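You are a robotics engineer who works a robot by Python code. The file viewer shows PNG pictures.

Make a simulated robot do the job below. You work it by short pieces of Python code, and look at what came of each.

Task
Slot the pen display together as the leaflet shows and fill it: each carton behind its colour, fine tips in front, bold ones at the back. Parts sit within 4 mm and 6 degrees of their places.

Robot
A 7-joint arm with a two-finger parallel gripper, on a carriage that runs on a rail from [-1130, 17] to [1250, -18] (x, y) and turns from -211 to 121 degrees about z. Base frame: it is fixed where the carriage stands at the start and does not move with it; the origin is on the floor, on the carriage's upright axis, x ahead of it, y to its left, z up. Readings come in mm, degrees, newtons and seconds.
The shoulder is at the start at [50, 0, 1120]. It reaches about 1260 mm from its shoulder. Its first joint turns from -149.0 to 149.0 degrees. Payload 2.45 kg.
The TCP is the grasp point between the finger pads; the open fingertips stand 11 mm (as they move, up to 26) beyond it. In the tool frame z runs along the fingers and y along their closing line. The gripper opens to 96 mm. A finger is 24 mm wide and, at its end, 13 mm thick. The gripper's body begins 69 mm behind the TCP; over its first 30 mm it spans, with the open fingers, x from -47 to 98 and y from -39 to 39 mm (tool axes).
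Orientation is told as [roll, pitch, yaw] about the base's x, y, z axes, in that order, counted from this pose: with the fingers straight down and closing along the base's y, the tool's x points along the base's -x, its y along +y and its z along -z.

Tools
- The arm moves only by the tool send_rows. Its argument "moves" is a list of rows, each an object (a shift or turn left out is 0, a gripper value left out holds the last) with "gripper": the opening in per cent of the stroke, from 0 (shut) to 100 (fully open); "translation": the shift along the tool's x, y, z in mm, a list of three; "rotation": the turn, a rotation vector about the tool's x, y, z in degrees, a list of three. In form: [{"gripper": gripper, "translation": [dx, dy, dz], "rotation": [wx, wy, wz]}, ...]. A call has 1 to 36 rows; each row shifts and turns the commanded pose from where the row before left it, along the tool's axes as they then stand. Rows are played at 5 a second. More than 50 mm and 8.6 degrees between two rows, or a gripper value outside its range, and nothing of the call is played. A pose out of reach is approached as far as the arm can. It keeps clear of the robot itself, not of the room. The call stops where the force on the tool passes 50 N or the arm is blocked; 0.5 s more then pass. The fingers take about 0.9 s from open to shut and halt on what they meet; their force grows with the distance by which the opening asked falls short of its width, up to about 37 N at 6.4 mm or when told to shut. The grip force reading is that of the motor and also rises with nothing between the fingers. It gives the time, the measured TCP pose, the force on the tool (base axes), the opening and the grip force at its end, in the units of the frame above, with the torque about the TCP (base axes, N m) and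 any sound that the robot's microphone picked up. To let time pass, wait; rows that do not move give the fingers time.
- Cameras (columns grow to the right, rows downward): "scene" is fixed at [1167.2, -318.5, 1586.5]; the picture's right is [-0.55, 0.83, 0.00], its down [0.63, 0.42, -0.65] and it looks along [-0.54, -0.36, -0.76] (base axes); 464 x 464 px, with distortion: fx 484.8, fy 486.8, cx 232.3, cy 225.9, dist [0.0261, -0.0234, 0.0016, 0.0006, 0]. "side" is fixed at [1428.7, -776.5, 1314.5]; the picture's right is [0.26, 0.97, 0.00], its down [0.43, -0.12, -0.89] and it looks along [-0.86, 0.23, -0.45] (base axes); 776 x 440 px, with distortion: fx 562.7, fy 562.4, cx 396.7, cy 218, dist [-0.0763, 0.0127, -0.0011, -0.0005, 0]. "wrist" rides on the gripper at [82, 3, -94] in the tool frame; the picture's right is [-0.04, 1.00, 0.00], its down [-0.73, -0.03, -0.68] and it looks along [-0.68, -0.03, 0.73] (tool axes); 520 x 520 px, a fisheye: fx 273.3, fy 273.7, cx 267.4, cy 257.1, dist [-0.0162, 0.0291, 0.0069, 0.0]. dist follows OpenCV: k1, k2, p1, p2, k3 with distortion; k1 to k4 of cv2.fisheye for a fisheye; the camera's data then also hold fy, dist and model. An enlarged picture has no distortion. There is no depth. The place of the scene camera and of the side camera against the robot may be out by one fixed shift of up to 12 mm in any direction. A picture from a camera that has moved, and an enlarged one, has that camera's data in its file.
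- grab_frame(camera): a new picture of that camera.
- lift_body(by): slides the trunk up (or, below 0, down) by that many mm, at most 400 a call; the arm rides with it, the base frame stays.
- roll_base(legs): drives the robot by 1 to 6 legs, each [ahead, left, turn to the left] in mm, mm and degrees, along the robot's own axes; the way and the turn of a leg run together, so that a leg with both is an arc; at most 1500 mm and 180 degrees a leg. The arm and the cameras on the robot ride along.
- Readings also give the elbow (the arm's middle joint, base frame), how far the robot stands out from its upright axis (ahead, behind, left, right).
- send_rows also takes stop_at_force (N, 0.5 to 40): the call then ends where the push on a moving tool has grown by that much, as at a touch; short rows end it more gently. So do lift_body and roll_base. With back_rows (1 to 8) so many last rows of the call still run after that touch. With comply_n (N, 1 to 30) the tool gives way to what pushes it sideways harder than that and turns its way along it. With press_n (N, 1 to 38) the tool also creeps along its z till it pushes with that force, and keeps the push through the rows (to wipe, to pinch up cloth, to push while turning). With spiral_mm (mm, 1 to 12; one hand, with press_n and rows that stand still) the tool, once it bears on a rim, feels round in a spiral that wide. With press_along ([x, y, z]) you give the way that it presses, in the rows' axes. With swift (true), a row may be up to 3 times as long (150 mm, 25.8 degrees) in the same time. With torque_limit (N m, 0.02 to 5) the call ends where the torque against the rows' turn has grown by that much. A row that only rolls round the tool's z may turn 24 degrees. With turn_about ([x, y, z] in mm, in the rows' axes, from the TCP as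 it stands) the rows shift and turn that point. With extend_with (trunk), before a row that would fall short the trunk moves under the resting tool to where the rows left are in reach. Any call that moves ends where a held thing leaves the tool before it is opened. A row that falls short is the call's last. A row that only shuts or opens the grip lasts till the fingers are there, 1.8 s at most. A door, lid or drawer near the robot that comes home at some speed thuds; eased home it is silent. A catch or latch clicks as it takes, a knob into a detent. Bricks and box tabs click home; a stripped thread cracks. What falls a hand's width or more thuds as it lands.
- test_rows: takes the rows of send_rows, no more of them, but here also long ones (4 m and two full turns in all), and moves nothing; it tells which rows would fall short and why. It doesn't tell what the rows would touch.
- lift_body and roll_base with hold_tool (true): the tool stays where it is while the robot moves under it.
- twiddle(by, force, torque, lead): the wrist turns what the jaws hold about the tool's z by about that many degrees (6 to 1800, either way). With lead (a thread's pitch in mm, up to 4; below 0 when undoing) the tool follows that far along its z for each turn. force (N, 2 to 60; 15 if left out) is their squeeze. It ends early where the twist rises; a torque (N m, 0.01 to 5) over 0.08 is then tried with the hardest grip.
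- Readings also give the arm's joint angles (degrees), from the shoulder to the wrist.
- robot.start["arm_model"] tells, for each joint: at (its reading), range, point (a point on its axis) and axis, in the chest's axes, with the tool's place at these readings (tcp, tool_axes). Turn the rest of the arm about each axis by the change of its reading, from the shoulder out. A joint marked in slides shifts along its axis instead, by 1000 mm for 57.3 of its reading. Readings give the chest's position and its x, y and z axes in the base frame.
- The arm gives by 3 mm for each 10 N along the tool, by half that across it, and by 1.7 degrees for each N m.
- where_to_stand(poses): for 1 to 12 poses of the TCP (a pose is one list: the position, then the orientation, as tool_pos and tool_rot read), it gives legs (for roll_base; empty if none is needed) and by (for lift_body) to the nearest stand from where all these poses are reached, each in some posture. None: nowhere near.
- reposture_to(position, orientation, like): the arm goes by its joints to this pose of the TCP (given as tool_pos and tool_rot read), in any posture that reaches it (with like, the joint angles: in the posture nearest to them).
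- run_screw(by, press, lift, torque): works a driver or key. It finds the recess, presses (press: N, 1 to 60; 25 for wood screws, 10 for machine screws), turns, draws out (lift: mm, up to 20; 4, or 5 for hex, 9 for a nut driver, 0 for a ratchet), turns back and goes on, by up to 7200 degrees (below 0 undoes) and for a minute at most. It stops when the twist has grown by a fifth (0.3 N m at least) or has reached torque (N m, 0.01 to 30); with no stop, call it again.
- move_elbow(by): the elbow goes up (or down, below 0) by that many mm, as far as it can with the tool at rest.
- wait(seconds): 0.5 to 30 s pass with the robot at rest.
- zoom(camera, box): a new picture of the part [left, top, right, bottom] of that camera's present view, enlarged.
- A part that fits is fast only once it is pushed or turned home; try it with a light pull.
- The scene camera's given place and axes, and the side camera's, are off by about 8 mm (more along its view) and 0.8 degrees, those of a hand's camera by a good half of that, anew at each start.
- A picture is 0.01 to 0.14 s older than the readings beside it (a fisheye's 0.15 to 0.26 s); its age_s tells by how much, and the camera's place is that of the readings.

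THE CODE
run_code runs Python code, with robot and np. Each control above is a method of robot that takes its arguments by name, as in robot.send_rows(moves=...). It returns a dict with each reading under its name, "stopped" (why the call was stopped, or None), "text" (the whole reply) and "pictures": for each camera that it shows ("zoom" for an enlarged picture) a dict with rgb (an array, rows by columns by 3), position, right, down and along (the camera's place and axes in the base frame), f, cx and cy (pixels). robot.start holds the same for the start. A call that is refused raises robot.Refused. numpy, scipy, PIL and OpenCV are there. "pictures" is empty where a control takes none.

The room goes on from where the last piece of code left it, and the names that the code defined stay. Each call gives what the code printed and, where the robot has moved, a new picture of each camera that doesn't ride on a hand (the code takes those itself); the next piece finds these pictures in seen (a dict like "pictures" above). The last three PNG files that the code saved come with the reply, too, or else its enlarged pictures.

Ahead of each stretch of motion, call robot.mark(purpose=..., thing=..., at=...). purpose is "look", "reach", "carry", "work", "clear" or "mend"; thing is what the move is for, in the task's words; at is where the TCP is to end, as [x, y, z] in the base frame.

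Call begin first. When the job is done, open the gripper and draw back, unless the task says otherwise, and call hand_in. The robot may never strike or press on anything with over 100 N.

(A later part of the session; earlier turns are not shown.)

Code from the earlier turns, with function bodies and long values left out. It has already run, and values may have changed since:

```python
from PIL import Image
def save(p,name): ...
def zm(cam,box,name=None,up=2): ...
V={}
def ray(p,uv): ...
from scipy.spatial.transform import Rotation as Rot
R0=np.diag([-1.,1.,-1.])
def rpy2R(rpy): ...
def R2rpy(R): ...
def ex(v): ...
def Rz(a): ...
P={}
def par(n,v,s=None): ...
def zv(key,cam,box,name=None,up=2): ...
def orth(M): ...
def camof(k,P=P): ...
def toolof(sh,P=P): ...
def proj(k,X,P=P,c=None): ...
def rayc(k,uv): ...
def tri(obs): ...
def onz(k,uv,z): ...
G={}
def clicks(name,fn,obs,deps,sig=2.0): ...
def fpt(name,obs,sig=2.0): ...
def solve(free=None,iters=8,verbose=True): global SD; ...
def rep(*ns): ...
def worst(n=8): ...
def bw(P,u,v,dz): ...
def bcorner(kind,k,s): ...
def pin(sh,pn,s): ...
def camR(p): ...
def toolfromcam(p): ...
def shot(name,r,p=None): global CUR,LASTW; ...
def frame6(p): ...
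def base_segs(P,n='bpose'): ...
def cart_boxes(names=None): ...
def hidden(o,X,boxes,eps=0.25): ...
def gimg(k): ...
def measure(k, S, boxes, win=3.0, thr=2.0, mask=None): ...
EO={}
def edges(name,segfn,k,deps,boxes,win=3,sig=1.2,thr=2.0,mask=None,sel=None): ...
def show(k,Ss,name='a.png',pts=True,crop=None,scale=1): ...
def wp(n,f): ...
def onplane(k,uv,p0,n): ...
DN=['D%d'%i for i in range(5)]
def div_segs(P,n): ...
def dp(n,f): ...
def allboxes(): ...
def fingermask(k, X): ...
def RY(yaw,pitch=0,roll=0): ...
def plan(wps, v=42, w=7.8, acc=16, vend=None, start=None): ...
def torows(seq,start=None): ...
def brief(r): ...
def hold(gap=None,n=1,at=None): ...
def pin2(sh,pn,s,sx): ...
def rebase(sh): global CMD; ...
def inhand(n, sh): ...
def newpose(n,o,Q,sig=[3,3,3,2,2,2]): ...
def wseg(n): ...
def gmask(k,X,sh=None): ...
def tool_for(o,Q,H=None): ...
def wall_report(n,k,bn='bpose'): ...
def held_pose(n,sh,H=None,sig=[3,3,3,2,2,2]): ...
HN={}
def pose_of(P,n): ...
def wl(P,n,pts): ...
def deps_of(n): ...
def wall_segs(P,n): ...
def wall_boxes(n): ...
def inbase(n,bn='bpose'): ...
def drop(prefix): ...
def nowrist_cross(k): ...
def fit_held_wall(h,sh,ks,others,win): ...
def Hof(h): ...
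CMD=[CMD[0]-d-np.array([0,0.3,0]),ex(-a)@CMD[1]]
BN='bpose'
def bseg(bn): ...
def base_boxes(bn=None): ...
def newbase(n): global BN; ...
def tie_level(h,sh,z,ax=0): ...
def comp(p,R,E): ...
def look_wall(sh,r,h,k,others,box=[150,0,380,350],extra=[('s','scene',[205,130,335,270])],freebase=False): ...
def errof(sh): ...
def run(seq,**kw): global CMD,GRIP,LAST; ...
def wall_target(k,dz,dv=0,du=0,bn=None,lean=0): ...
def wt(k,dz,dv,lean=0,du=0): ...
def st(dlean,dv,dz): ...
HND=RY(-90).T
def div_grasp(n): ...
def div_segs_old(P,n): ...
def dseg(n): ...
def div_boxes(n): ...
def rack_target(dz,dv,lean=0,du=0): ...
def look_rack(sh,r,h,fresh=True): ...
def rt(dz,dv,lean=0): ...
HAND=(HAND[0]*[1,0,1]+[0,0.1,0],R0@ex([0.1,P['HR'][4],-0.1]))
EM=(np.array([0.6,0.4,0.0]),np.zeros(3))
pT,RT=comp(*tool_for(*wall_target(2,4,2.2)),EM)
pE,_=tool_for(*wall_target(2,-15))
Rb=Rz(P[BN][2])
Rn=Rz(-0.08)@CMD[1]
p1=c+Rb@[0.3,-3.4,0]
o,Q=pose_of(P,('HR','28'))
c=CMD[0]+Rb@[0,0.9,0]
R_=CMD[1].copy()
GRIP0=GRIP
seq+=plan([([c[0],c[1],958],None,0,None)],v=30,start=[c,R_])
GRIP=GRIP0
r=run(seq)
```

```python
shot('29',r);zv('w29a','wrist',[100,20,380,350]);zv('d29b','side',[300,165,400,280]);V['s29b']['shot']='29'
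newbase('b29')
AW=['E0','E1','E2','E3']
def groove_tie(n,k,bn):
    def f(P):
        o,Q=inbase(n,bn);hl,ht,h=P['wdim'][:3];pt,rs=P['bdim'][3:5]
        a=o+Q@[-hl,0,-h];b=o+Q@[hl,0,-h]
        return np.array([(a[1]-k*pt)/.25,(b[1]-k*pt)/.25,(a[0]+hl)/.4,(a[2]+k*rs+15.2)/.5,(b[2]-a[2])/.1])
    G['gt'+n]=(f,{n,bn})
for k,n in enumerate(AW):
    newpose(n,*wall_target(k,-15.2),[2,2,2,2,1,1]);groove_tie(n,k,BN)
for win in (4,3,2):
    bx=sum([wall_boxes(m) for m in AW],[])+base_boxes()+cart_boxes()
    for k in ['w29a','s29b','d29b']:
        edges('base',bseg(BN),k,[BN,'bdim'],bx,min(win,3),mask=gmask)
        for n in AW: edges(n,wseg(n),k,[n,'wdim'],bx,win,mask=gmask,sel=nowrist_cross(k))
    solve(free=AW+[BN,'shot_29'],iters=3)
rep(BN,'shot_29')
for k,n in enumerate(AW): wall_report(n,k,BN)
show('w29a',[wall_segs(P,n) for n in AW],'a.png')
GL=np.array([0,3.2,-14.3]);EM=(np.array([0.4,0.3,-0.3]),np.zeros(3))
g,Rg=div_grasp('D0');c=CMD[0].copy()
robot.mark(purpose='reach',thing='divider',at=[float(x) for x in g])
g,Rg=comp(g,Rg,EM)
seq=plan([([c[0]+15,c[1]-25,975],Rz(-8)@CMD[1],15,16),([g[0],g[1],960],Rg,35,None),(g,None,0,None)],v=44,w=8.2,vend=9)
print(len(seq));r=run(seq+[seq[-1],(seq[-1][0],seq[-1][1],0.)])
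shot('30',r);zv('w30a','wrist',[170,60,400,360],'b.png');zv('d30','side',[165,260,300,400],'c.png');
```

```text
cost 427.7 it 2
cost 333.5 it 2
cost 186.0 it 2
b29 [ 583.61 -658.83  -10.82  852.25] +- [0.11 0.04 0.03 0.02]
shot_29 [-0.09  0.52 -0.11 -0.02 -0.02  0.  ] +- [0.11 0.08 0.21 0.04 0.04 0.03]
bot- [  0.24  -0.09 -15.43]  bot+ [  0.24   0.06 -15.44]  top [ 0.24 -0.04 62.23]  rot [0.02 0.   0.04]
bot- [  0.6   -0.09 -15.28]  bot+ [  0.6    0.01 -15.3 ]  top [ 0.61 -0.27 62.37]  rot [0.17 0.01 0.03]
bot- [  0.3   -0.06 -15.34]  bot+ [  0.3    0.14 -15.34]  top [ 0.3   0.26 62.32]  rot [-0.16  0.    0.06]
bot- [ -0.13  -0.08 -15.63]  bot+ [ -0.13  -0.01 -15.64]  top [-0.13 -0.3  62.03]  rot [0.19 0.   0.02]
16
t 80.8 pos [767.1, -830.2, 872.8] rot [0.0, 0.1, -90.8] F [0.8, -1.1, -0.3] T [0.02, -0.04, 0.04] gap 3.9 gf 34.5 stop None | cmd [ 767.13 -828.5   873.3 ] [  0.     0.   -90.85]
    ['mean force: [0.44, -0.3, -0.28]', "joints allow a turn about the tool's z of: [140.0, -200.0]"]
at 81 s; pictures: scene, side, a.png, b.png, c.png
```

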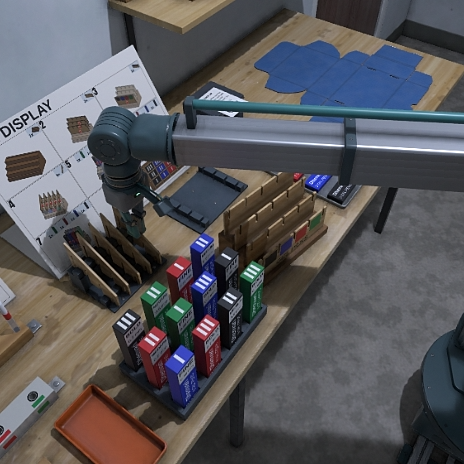

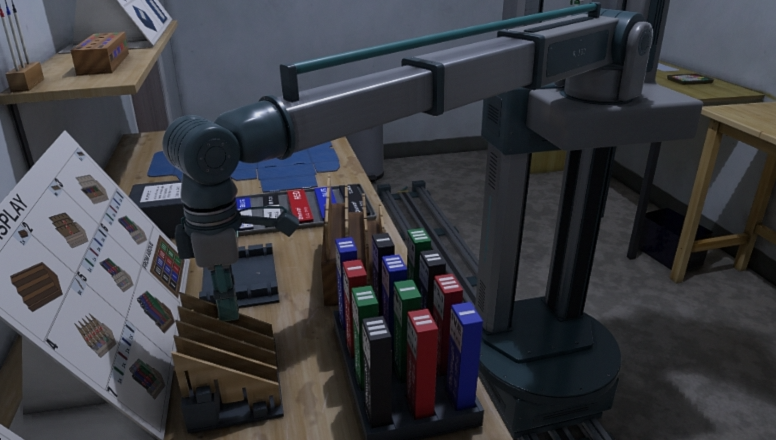

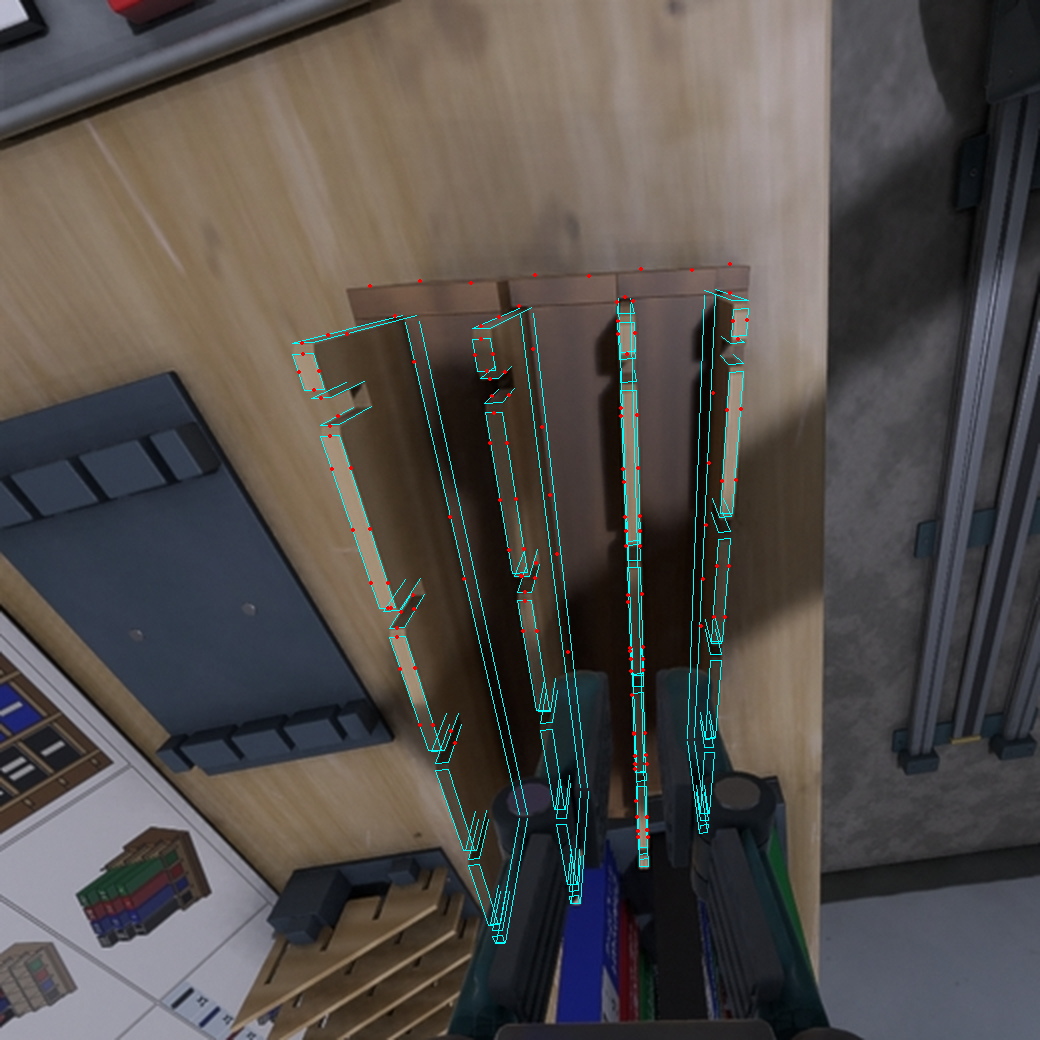

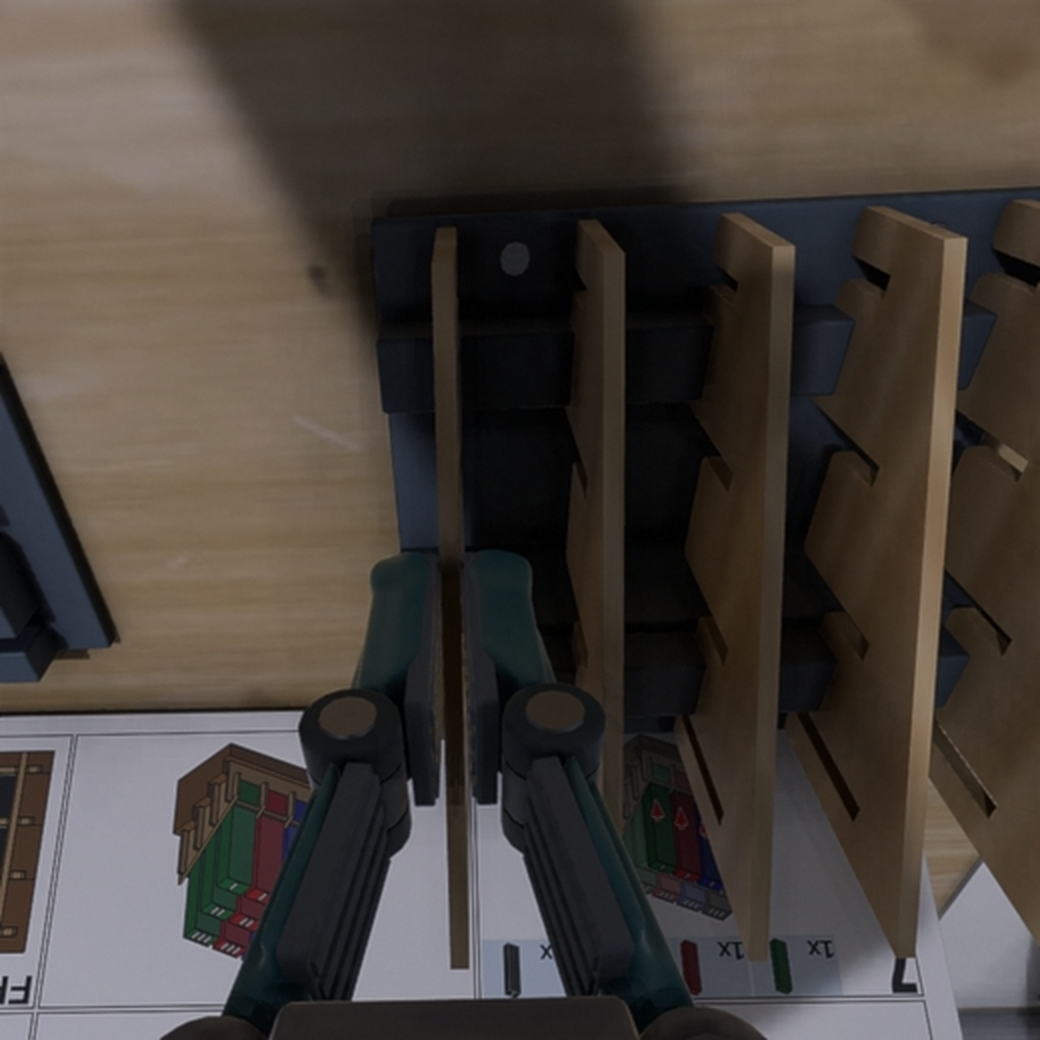

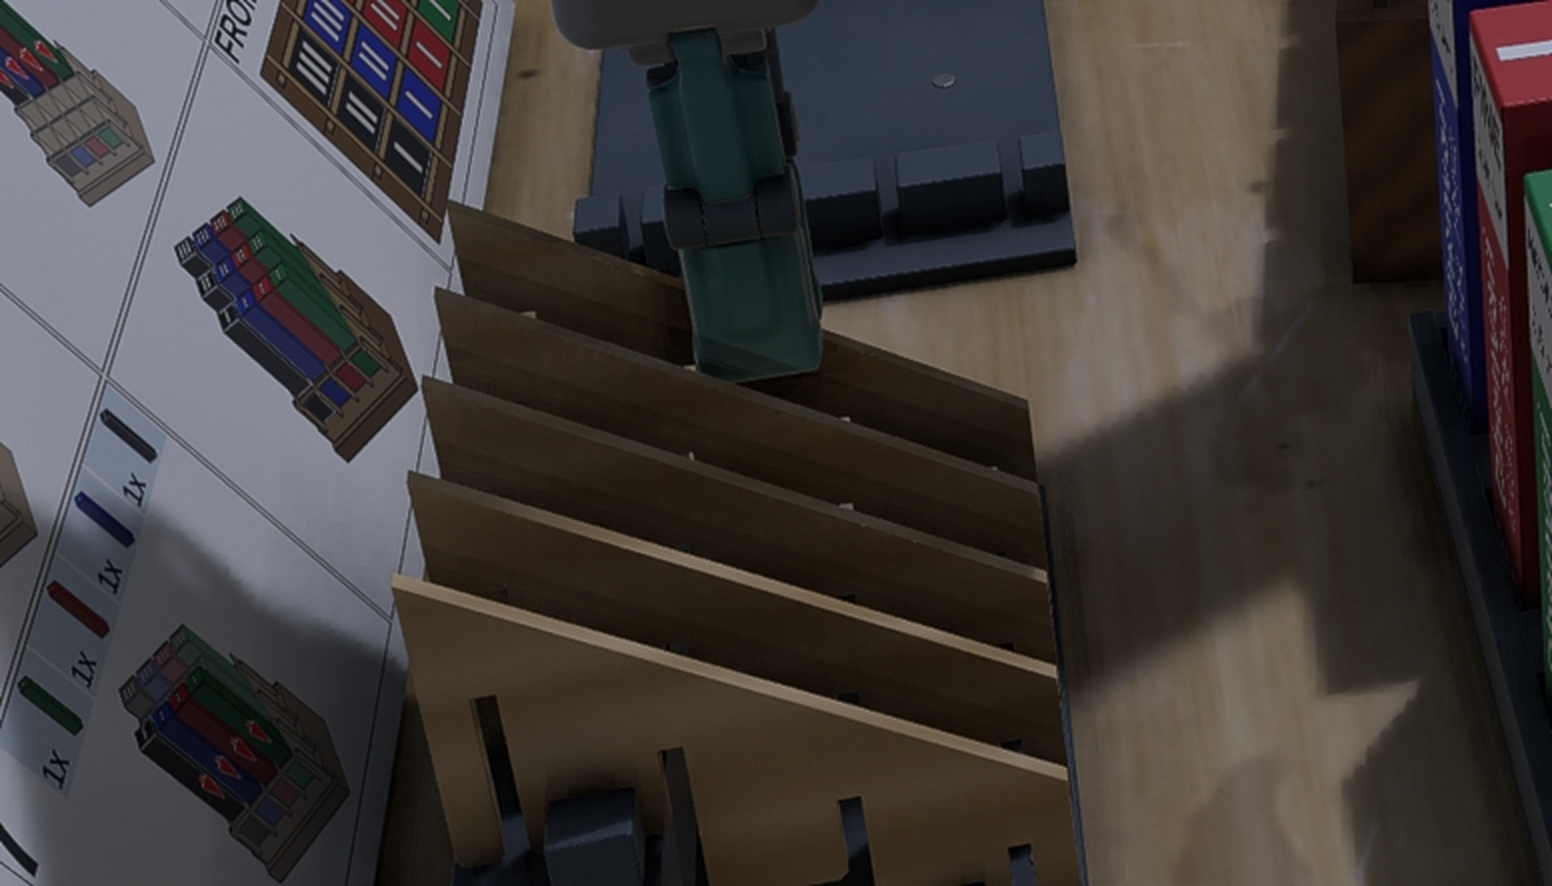

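```python
_div0=div_segs
def div_segs2(P,n):
    hl,ht,sw,st,b0,sl=P['ddim'];rs=P['bdim'][4]
    return np.concatenate([_div0(P,n),wl(P,n,[[[-ht,-hl,0],[ht,-hl,0]]])])
def dseg2(n): return lambda P:div_segs2(P,n)
def fit_div_grasp(dn,h,sh,rest,ks):
    t,R=toolof(sh);o,Q=frame6(P[dn]);a=R.T@(o-t);HN[h]=HND.copy();par(h,[a[0],0.1,a[2],0,0,0],[3,.3,3,1,.5,.5]);n=(h,sh)
    def f(P):
        o2,Q2=pose_of(P,n);d=Q.T@(o2-o);return np.array([d[1]/.4,d[2]/.2,np.degrees((Q.T@Q2)[2,1])/.08])
    G['lvl'+h]=(f,{h,'shot_'+sh})
    for win in (6,3,2):
        bx=sum([div_boxes(m) for m in rest+[n]],[])
        for k in ks:
            edges(h,dseg2(n),k,deps_of(n)+['ddim'],bx,win,mask=gmask)
            if V[k]['cam']=='wrist':
                for m in rest: edges(m,dseg2(m),k,[m,'ddim'],bx,win,mask=gmask)
        solve(free=[h,'shot_'+sh],iters=3,verbose=win==2)
    a,b=Hof(h);print('H',P[h].round(2),'tcp in divider frame',(-b.T@a).round(2),'err',errof(sh),P['shot_'+sh].round(2))
    show(ks[0],[div_segs2(P,m) for m in rest+[n]],'a.png')
fit_div_grasp('D0','K0','30',DN[1:],['w30a','d30'])
def div_target(j,h,du=0.25,dv=0):
    x,y,a,z=P[BN];pt=P['bdim'][3];ztop=62.25+P['ddim'][3]-P['wdim'][5]
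    return np.array([x,y,z])+Rz(a)@np.array([j*P['wdim'][3]+du,1.5*pt+dv,ztop+h]),Rz(a)
print(div_target(-2,0))
```

```text
cost 48.4 it 2
H [ -1.08  -0.17 -16.09  -0.22  -0.59  -0.27] tcp in divider frame [ -0.     1.15 -16.09] err (array([-0.56991566, -1.72866103, -1.83777713]), array([ 0.12010082, -0.08781164,  0.00304098])) [-1.67 -0.09  0.65 -0.01  0.    0.01]
(array([ 505.06895697, -597.25417021,  921.30635193]), array([[ 0.98223232,  0.18766903,  0.        ],
       [-0.18766903,  0.98223232,  0.        ],
       [ 0.        ,  0.        ,  1.        ]]))
at 81 s; pictures: a.png
```

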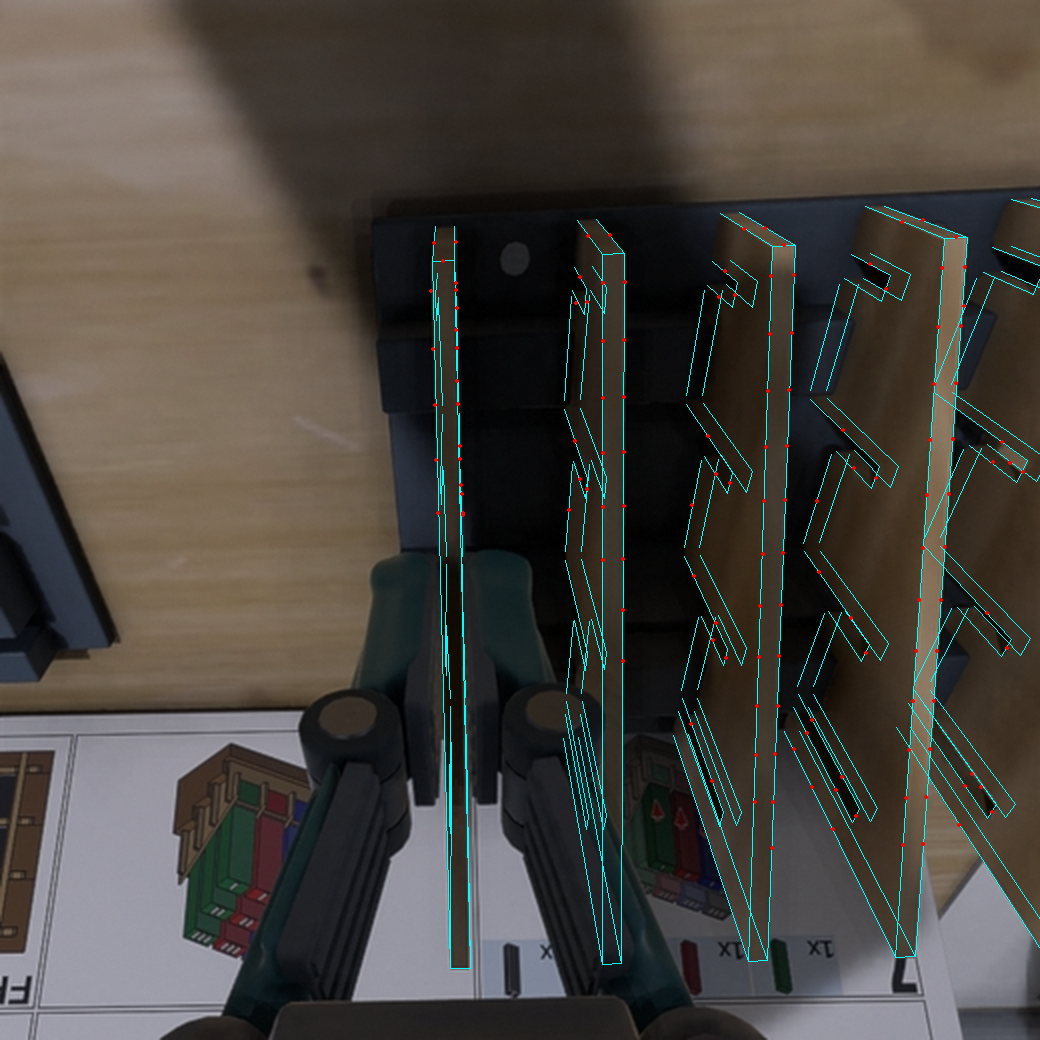

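```python
def carry_div(h,j,hh=67):
    global HAND
    HAND=Hof(h);HAND=(HAND[0],HND@ex([P[h][3],P[h][4]*.5,P[h][5]*.5]))
    pT,RT=comp(*tool_for(*div_target(j,hh)),EM);pE,_=tool_for(*div_target(j,0))
    robot.mark(purpose='carry',thing='divider',at=[float(x) for x in pE])
    c=CMD[0].copy();mid=np.array([min(c[0]-40,(c[0]+pT[0])/2+40),c[1]+25,1026])
    seq=plan([(c+[0,0,45],None,20,None),(mid,None,45,None),([pT[0],pT[1],1026],RT,30,None),(pT,None,0,None)],v=44,vend=9)
    # clearance of the low front corner over walls and cartons
    bx=sum([wall_boxes(m) for m in AW],[])+cart_boxes()
    dmin=1e9;prev=(CMD[0],CMD[1])
    for p_,R_,g_ in seq[:-3]:
        for s in np.linspace(0,1,8):
            pp=prev[0]*(1-s)+p_*s;o=pp+R_@HAND[0];Q=R_@HAND[1]
            for q in ([0,56,-109],[0,35,-109],[0,17,-109],[0,-13,-89],[0,-56,-69]):
                X=o+Q@q
                for cc,Rr,lo,hi in bx:
                    a=(X-cc)@Rr;dmin=min(dmin,np.linalg.norm(np.maximum(0,np.maximum(lo-a,a-hi))))
        prev=(p_,R_)
    print(len(seq),'clearance',round(dmin,1))
    assert dmin>8
    return run(seq+[seq[-1]]*2)
PLACED=[]
def look_div(sh,r,h,j,freebase=False,sbox=[205,120,345,290]):
    shot(sh,r);zv('w'+sh,'wrist',[140,60,400,360]);zv('s'+sh,'scene',sbox);zv('d'+sh,'side',[300,140,420,270]);n=(h,sh)
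    if freebase: newbase('b'+sh)
    ks=['w'+sh,'s'+sh,'d'+sh]
    for win in (6,3,2):
        bx=sum([wall_boxes(m) for m in AW],[])+base_boxes()+cart_boxes()+sum([div_boxes(m) for m in PLACED+[n]],[])
        for k in ks:
            edges(h,dseg2(n),k,deps_of(n)+['ddim'],bx,min(win,4),mask=gmask)
            if k[0]=='w':
                for m in AW: edges(m,wseg(m),k,[m,'wdim'],bx,win,mask=gmask)
                for m in PLACED: edges(m,dseg2(m),k,[m,'ddim'],bx,win,mask=gmask)
            edges('base',bseg(BN),k,[BN,'bdim'],bx,min(win,4),mask=gmask)
        solve(free=[h,'shot_'+sh]+([BN] if freebase else []),iters=3,verbose=win==2)
    o,Q=pose_of(P,n);o0,Q0=div_target(j,0)
    for lab,q in [('back-bot',[0,-45.75,-69]),('front-bot',[0,45.75,-109]),('top',[0,0,-30])]:
        print(lab,(Q0.T@(o+Q@q-o0)-q).round(2),end='  ')
    print('rot',Rot.from_matrix(Q0.T@Q).as_rotvec(degrees=True).round(2));print('H',P[h].round(2),'err',[e.round(2) for e in errof(sh)],P['shot_'+sh].round(2),P[BN].round(2))
    S=[div_segs2(P,n)]+[wall_segs(P,m) for m in AW]
    show(ks[0],S,'a.png');show(ks[1],S[:1],'b.png');show(ks[2],S[:1],'c.png')
r=carry_div('K0',-2)
look_div('31',r,'K0',-2)
```

```text
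15 clearance 18.5
t 84.3 pos [503.8, -596.5, 971.1] rot [-0.2, 0.3, -100.7] F [-0.4, -0.1, 0.1] T [-0.01, -0.02, -0.02] gap 3.9 gf 34.5 stop None | cmd [ 504.97 -596.45  972.52] [  -0.29    0.22 -100.68]
    ['mean force: [-0.51, 0.46, -0.19]', "joints allow a turn about the tool's z of: [140.0, -190.0]"]
cost 131.7 it 2
back-bot [-0.36 -0.83 65.55]  front-bot [ 0.11 -0.79 65.65]  top [-0.82 -0.88 65.6 ]  rot [ 0.06 -0.67 -0.  ]
H [ -1.13  -0.24 -16.08  -0.2   -0.74  -0.18] err [array([-0.78, -0.34, -1.69]), array([ 0.  , -0.23,  0.05])] [-0.47  0.37  0.34  0.05  0.    0.04] [ 583.61 -658.83  -10.82  852.25]
at 84 s; pictures: scene, side, a.png, b.png, c.png
```

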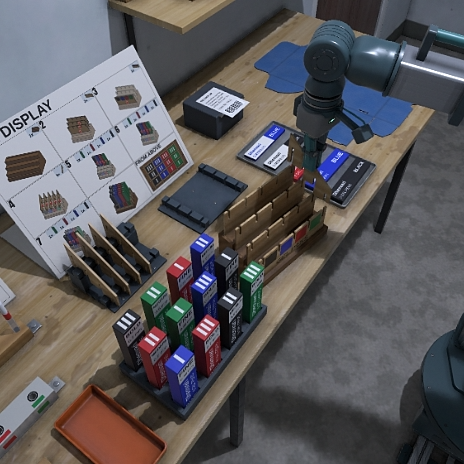

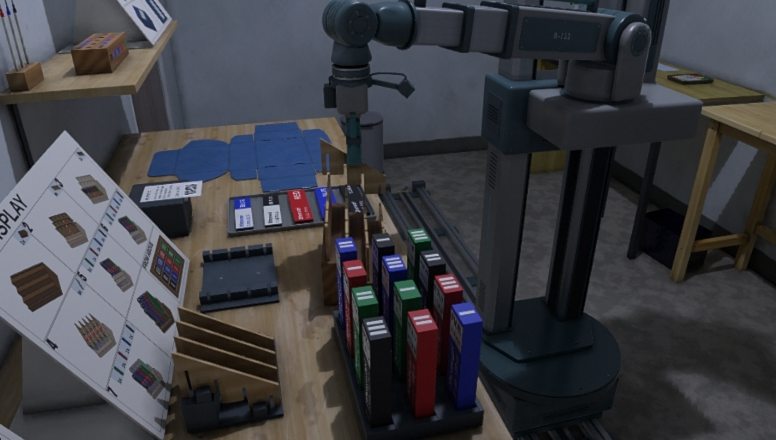

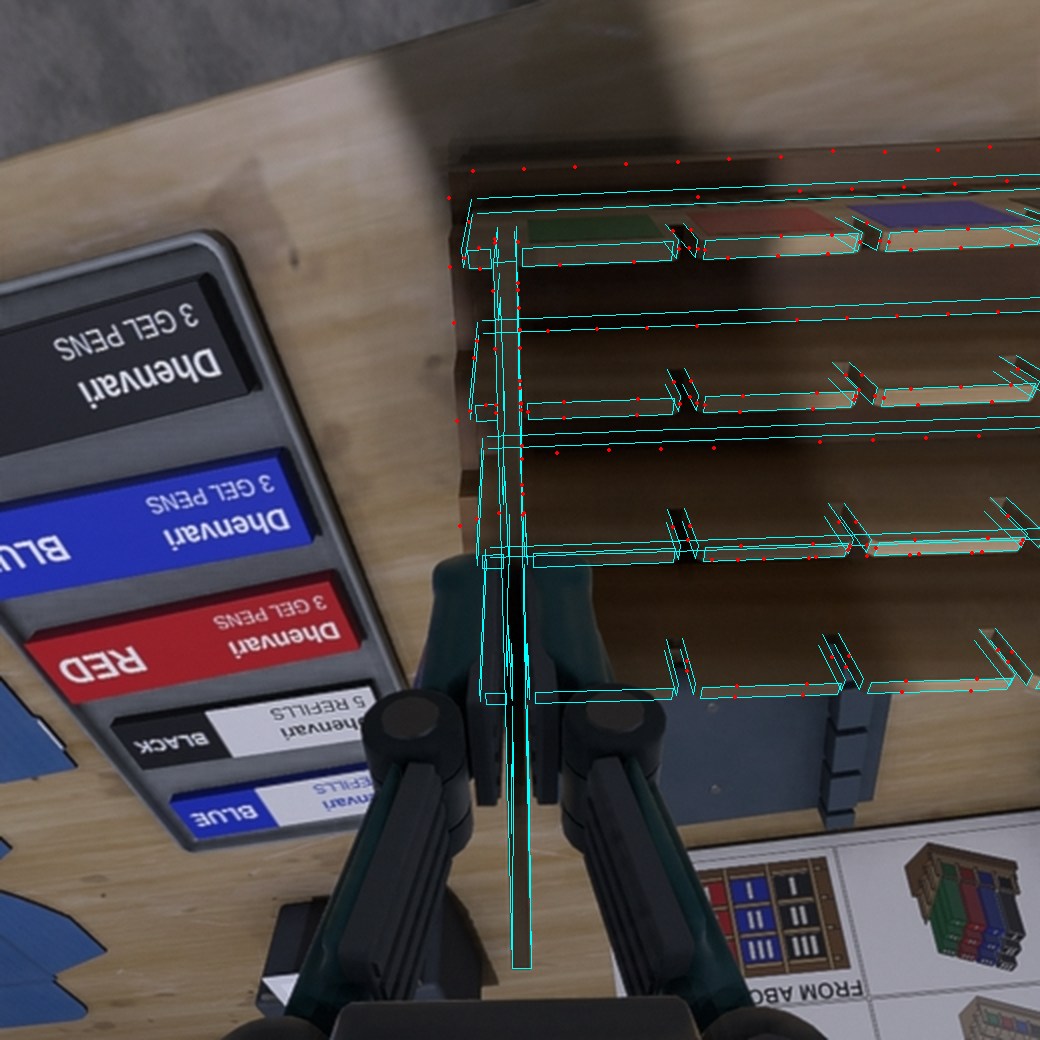

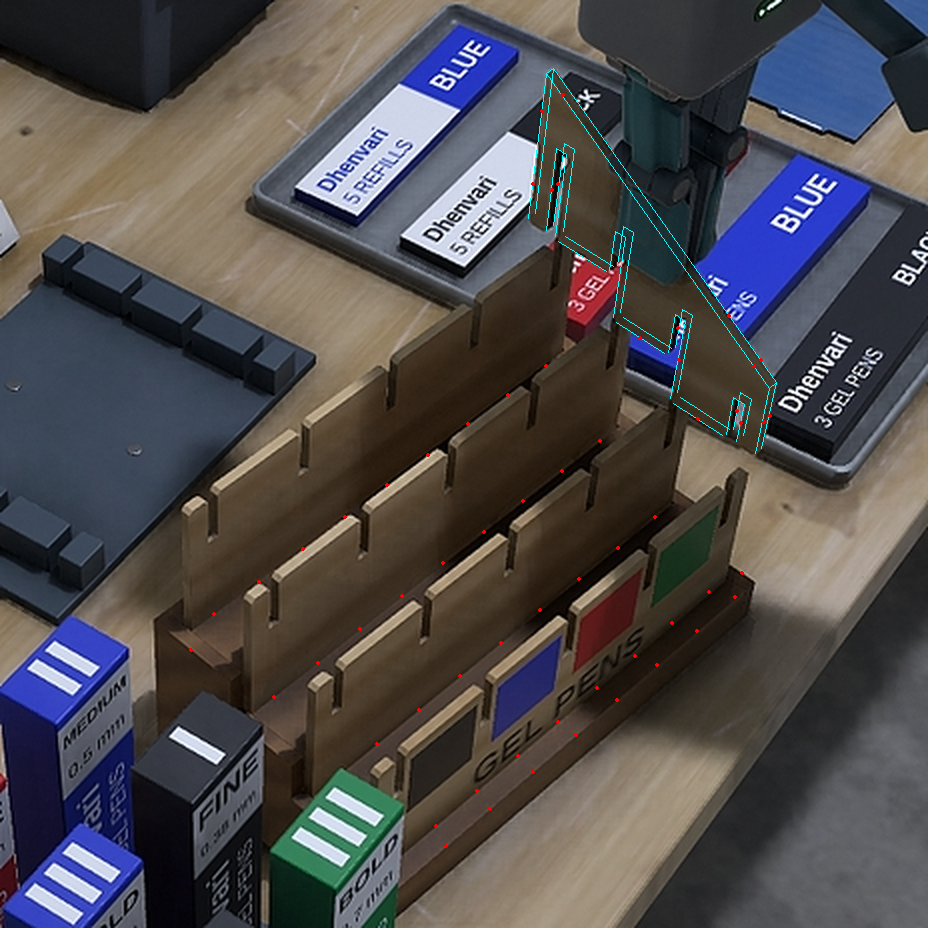

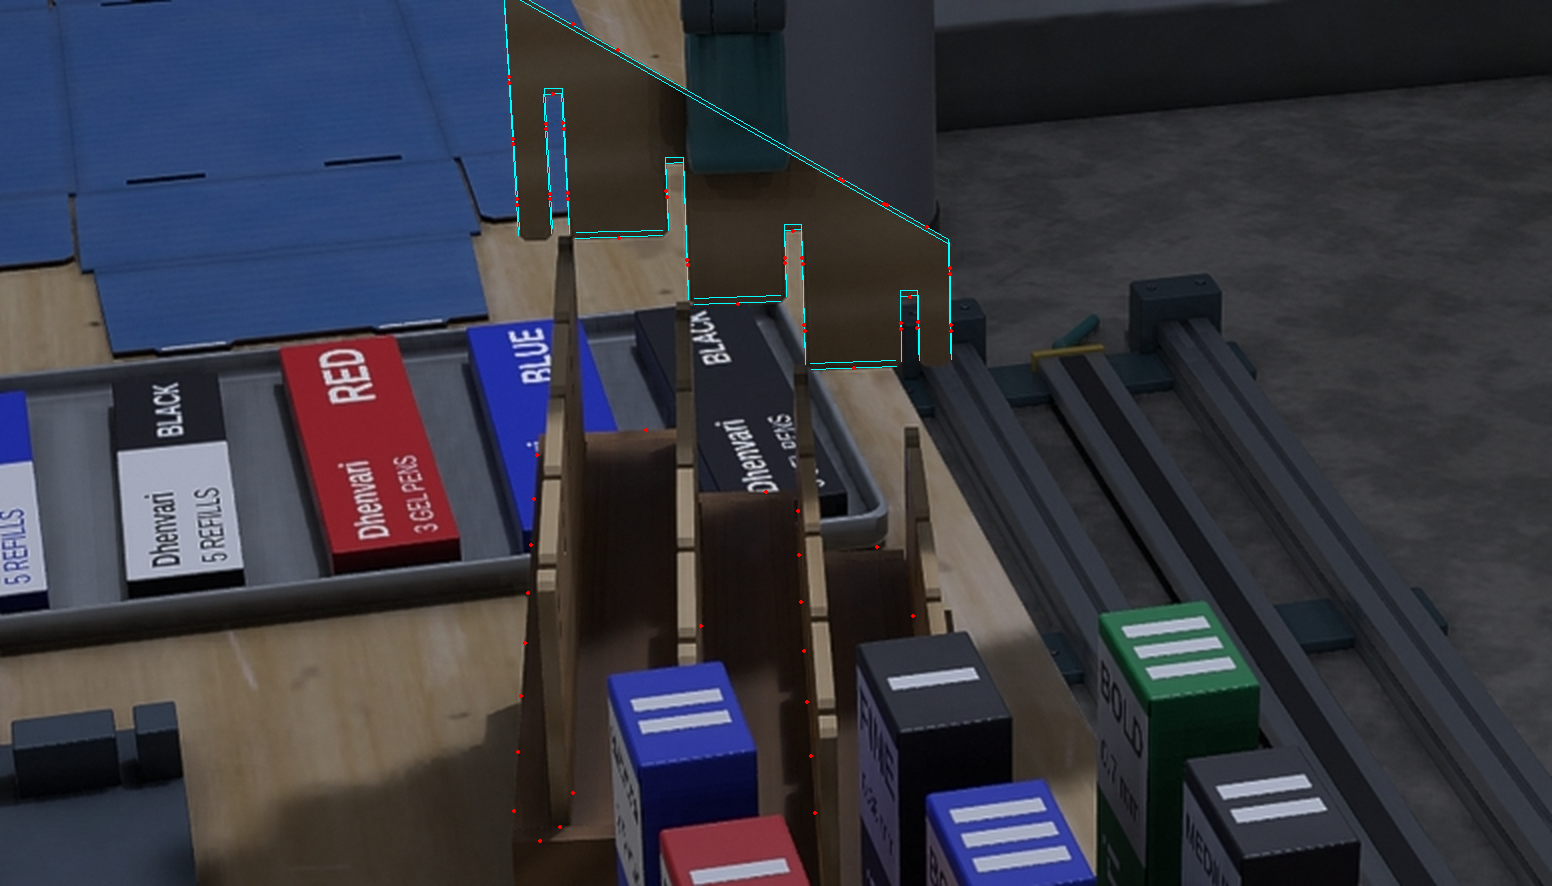

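```python
def insert_div(sh,h,j,gain=0.8,F=8):
    global HAND
    E=errof(sh);HAND=Hof(h);E=(E[0]*gain+EM[0]*(1-gain),E[1]*gain)
    p1,R1=comp(*tool_for(*div_target(j,CMDh(sh,h,j)-1.5)),E);p1[2]=CMD[0][2]-2;p2,_=comp(*tool_for(*div_target(j,-3.5)),E)
    seq=[(p1,R1,GRIP)]+plan([(p2,None,0,None)],v=5,acc=5,start=[p1,R1])
    return run(seq,stop_at_force=F)
def CMDh(sh,h,j):
    return pose_of(P,(h,sh))[0][2]-div_target(j,0)[0][2]
r=insert_div('31','K0',-2)
look_div('32',r,'K0',-2)
```

```text
t 87.5 pos [505.9, -594.2, 924.6] rot [-0.8, 0.3, -100.7] F [-1.2, 0.8, -0.9] T [0.02, 0.01, 0.0] gap 3.9 gf 34.6 stop stopped in row 13: the force on the tool changed by as much as was asked; the commanded pose now lies on the row's line, as far along as the tool got | cmd [ 505.86 -595.88  924.1 ] [  -0.92    0.17 -100.67]
    ["joints allow a turn about the tool's z of: [140.0, -190.0]", "stopped in row 13: the force on the tool changed by as much as was asked; the commanded pose now lies on the row's line, as far along as the tool got"]
cost 183.6 it 2
back-bot [ 0.54  0.18 18.66]  front-bot [ 0.39  0.1  18.49]  top [ 0.49  0.26 18.57]  rot [-0.11  0.03  0.08]
H [ -1.05  -0.27 -16.02  -0.25  -0.72  -0.16] err [array([ 0.02, -0.1 , -0.24]), array([-0.06, -0.16,  0.09])] [-0.57  0.59 -0.37 -0.08  0.02  0.01] [ 583.61 -658.83  -10.82  852.25]
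at 87 s; pictures: scene, side, a.png, b.png, c.png
```

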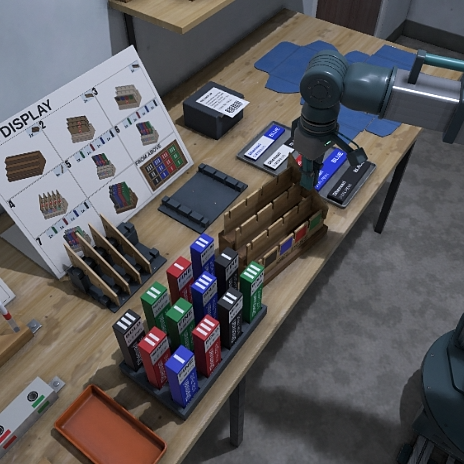

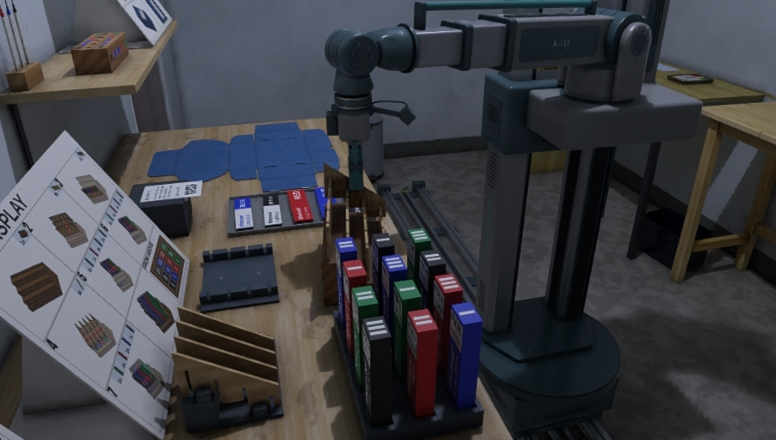

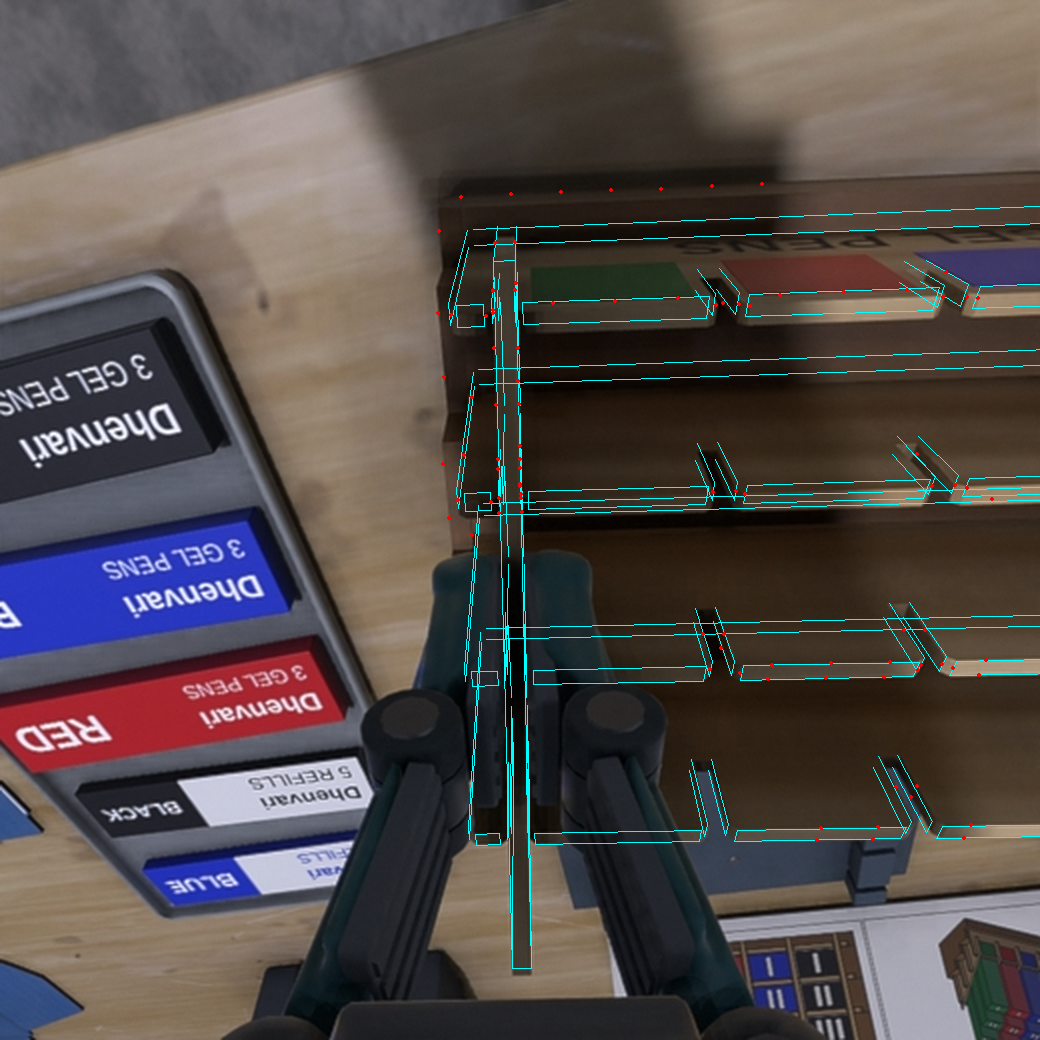

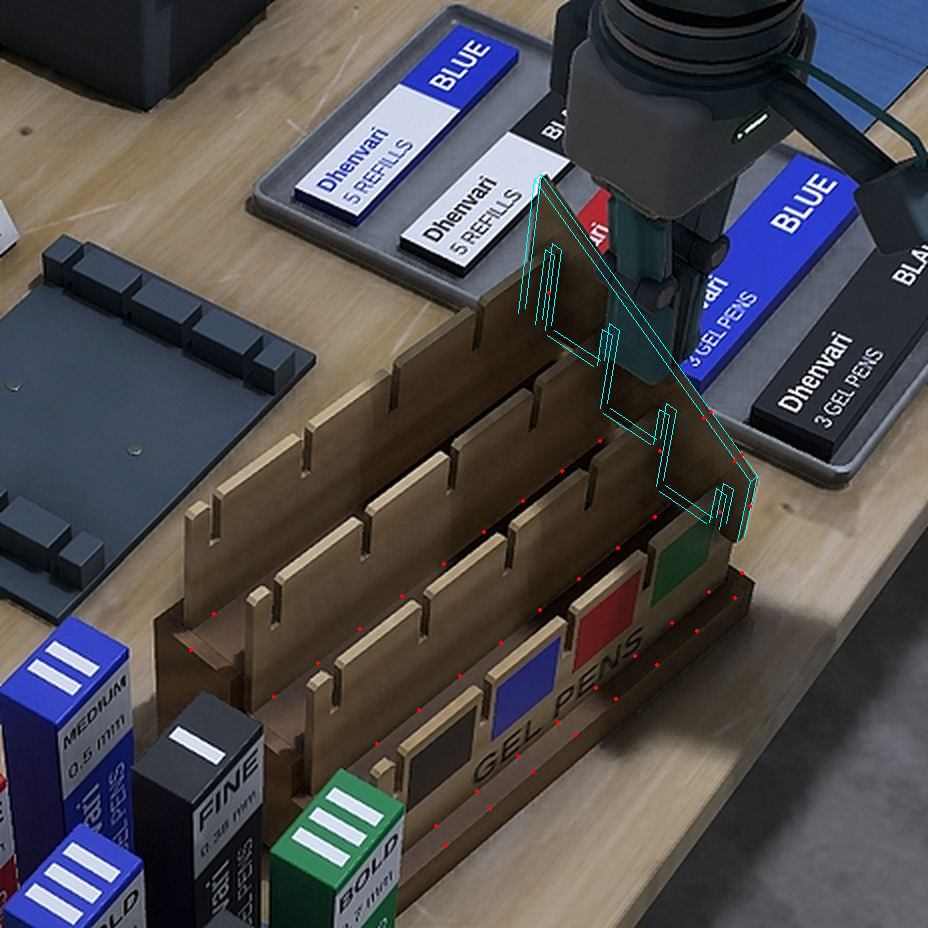

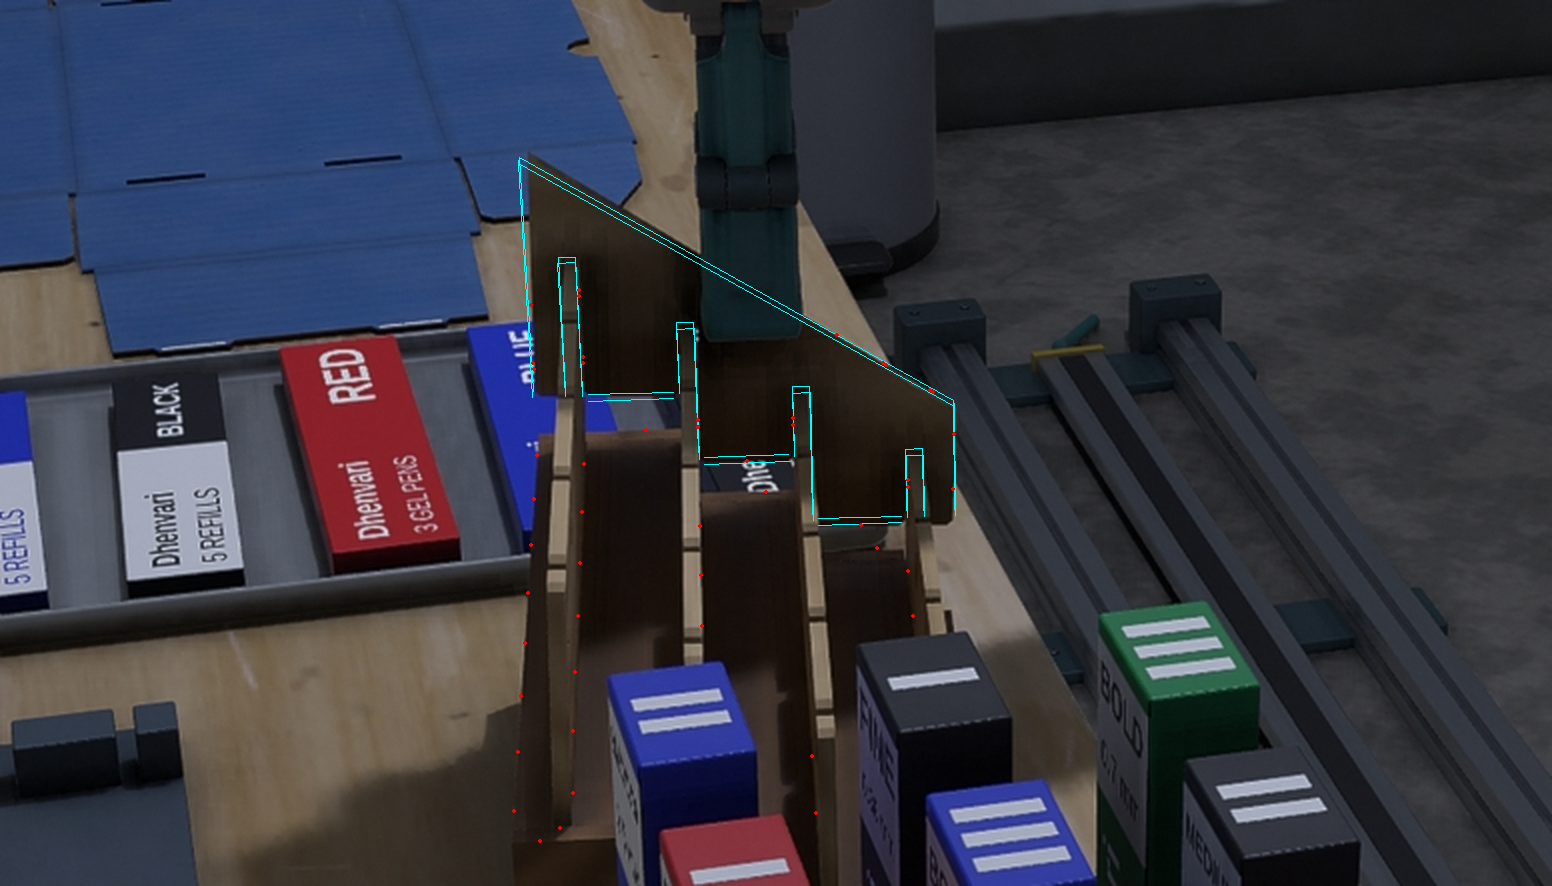

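```python
for g in [g for g in G if g.endswith('@w32') or g.endswith('@s32') or g.endswith('@d32')]: G.pop(g);EO.pop(g,None)
HN['K0b']=HND.copy();par('K0b',P['K0']+[0,0,0,-1.5,0,0],[2,.3,2,2,.7,.5]);n=('K0b','32')
zv('d32z','side',[335,158,395,230]);zv('s32z','scene',[280,150,345,225]);zv('w32z','wrist',[230,100,320,260])
def refit_walls(tag):
    global AW
    new=[]
    for k,m in enumerate(AW):
        nn='E%d_%s'%(k,tag);par(nn,P[m].copy(),[1,2.5,.3,2.5,.1,.3]);groove_tie(nn,k,BN);new.append(nn)
    AW=new
refit_walls('32');P[AW[0]][1]+=1;P[AW[0]][3]-=.8;P[AW[3]][1]-=1.5;P[AW[3]][3]+=1.1;P[AW[2]][1]-=1;P[AW[2]][3]+=.7
for win in (5,3,2):
    bx=sum([wall_boxes(m) for m in AW],[])+base_boxes()+cart_boxes()+div_boxes(n)
    for k in ['w32','s32','d32','d32z','s32z','w32z']:
        edges('K0b',dseg2(n),k,deps_of(n)+['ddim'],bx,win,mask=gmask)
        for m in AW: edges(m,wseg(m),k,[m,'wdim'],bx,win,mask=gmask,sel=nowrist_cross(k))
        edges('base',bseg(BN),k,[BN,'bdim'],bx,min(win,3),mask=gmask)
    solve(free=['K0b','shot_32']+AW,iters=3)
def div_report(n,j):
    o,Q=pose_of(P,n);o0,Q0=div_target(j,0,0)
    for k in range(4):
        q=np.array([0,(k-1.5)*P['bdim'][3],-P['ddim'][3]-20*k]);print('slot',k,(Q0.T@(o+Q@q-o0)-q).round(2),end='  ')
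    print('rot',Rot.from_matrix(Q0.T@Q).as_rotvec(degrees=True).round(2))
div_report(n,-2);rep('K0b')
for k,m in enumerate(AW): wall_report(m,k,BN)
show('d32z',[div_segs2(P,n)],'a.png',pts=False);show('s32z',[],'b.png',pts=False)
im=V['w32z']['rgb'].astype(float);Image.fromarray((255*(im/255)**.55).astype(np.uint8)).resize((1040,1040),Image.LANCZOS).save('c.png')
```

```text
cost 1003.5 it 2
cost 518.8 it 2
cost 302.0 it 2
slot 0 [ 0.7   1.67 20.11]  slot 1 [ 0.64  1.06 19.21]  slot 2 [ 0.57  0.46 18.31]  slot 3 [ 0.51 -0.15 17.42]  rot [-1.7   0.27 -0.06]
K0b [  0.07  -0.2  -16.8   -1.94  -0.45  -0.31] +- [0.08 0.07 0.1  0.05 0.06 0.06]
bot- [  0.45  -0.58 -15.64]  bot+ [  0.45  -0.21 -15.63]  top [ 0.45  1.97 61.99]  rot [-1.74 -0.    0.11]
bot- [  0.42  -0.21 -15.77]  bot+ [  0.42  -0.08 -15.76]  top [ 0.41  1.06 61.89]  rot [-0.89 -0.    0.04]
bot- [  0.32   0.06 -15.72]  bot+ [  0.32   0.11 -15.73]  top [ 0.32 -0.2  61.94]  rot [0.2  0.   0.01]
bot- [  0.24  -0.07 -15.46]  bot+ [  0.24   0.12 -15.49]  top [ 0.25 -0.41 62.19]  rot [0.32 0.01 0.05]
at 87 s; pictures: a.png, b.png, c.png
```

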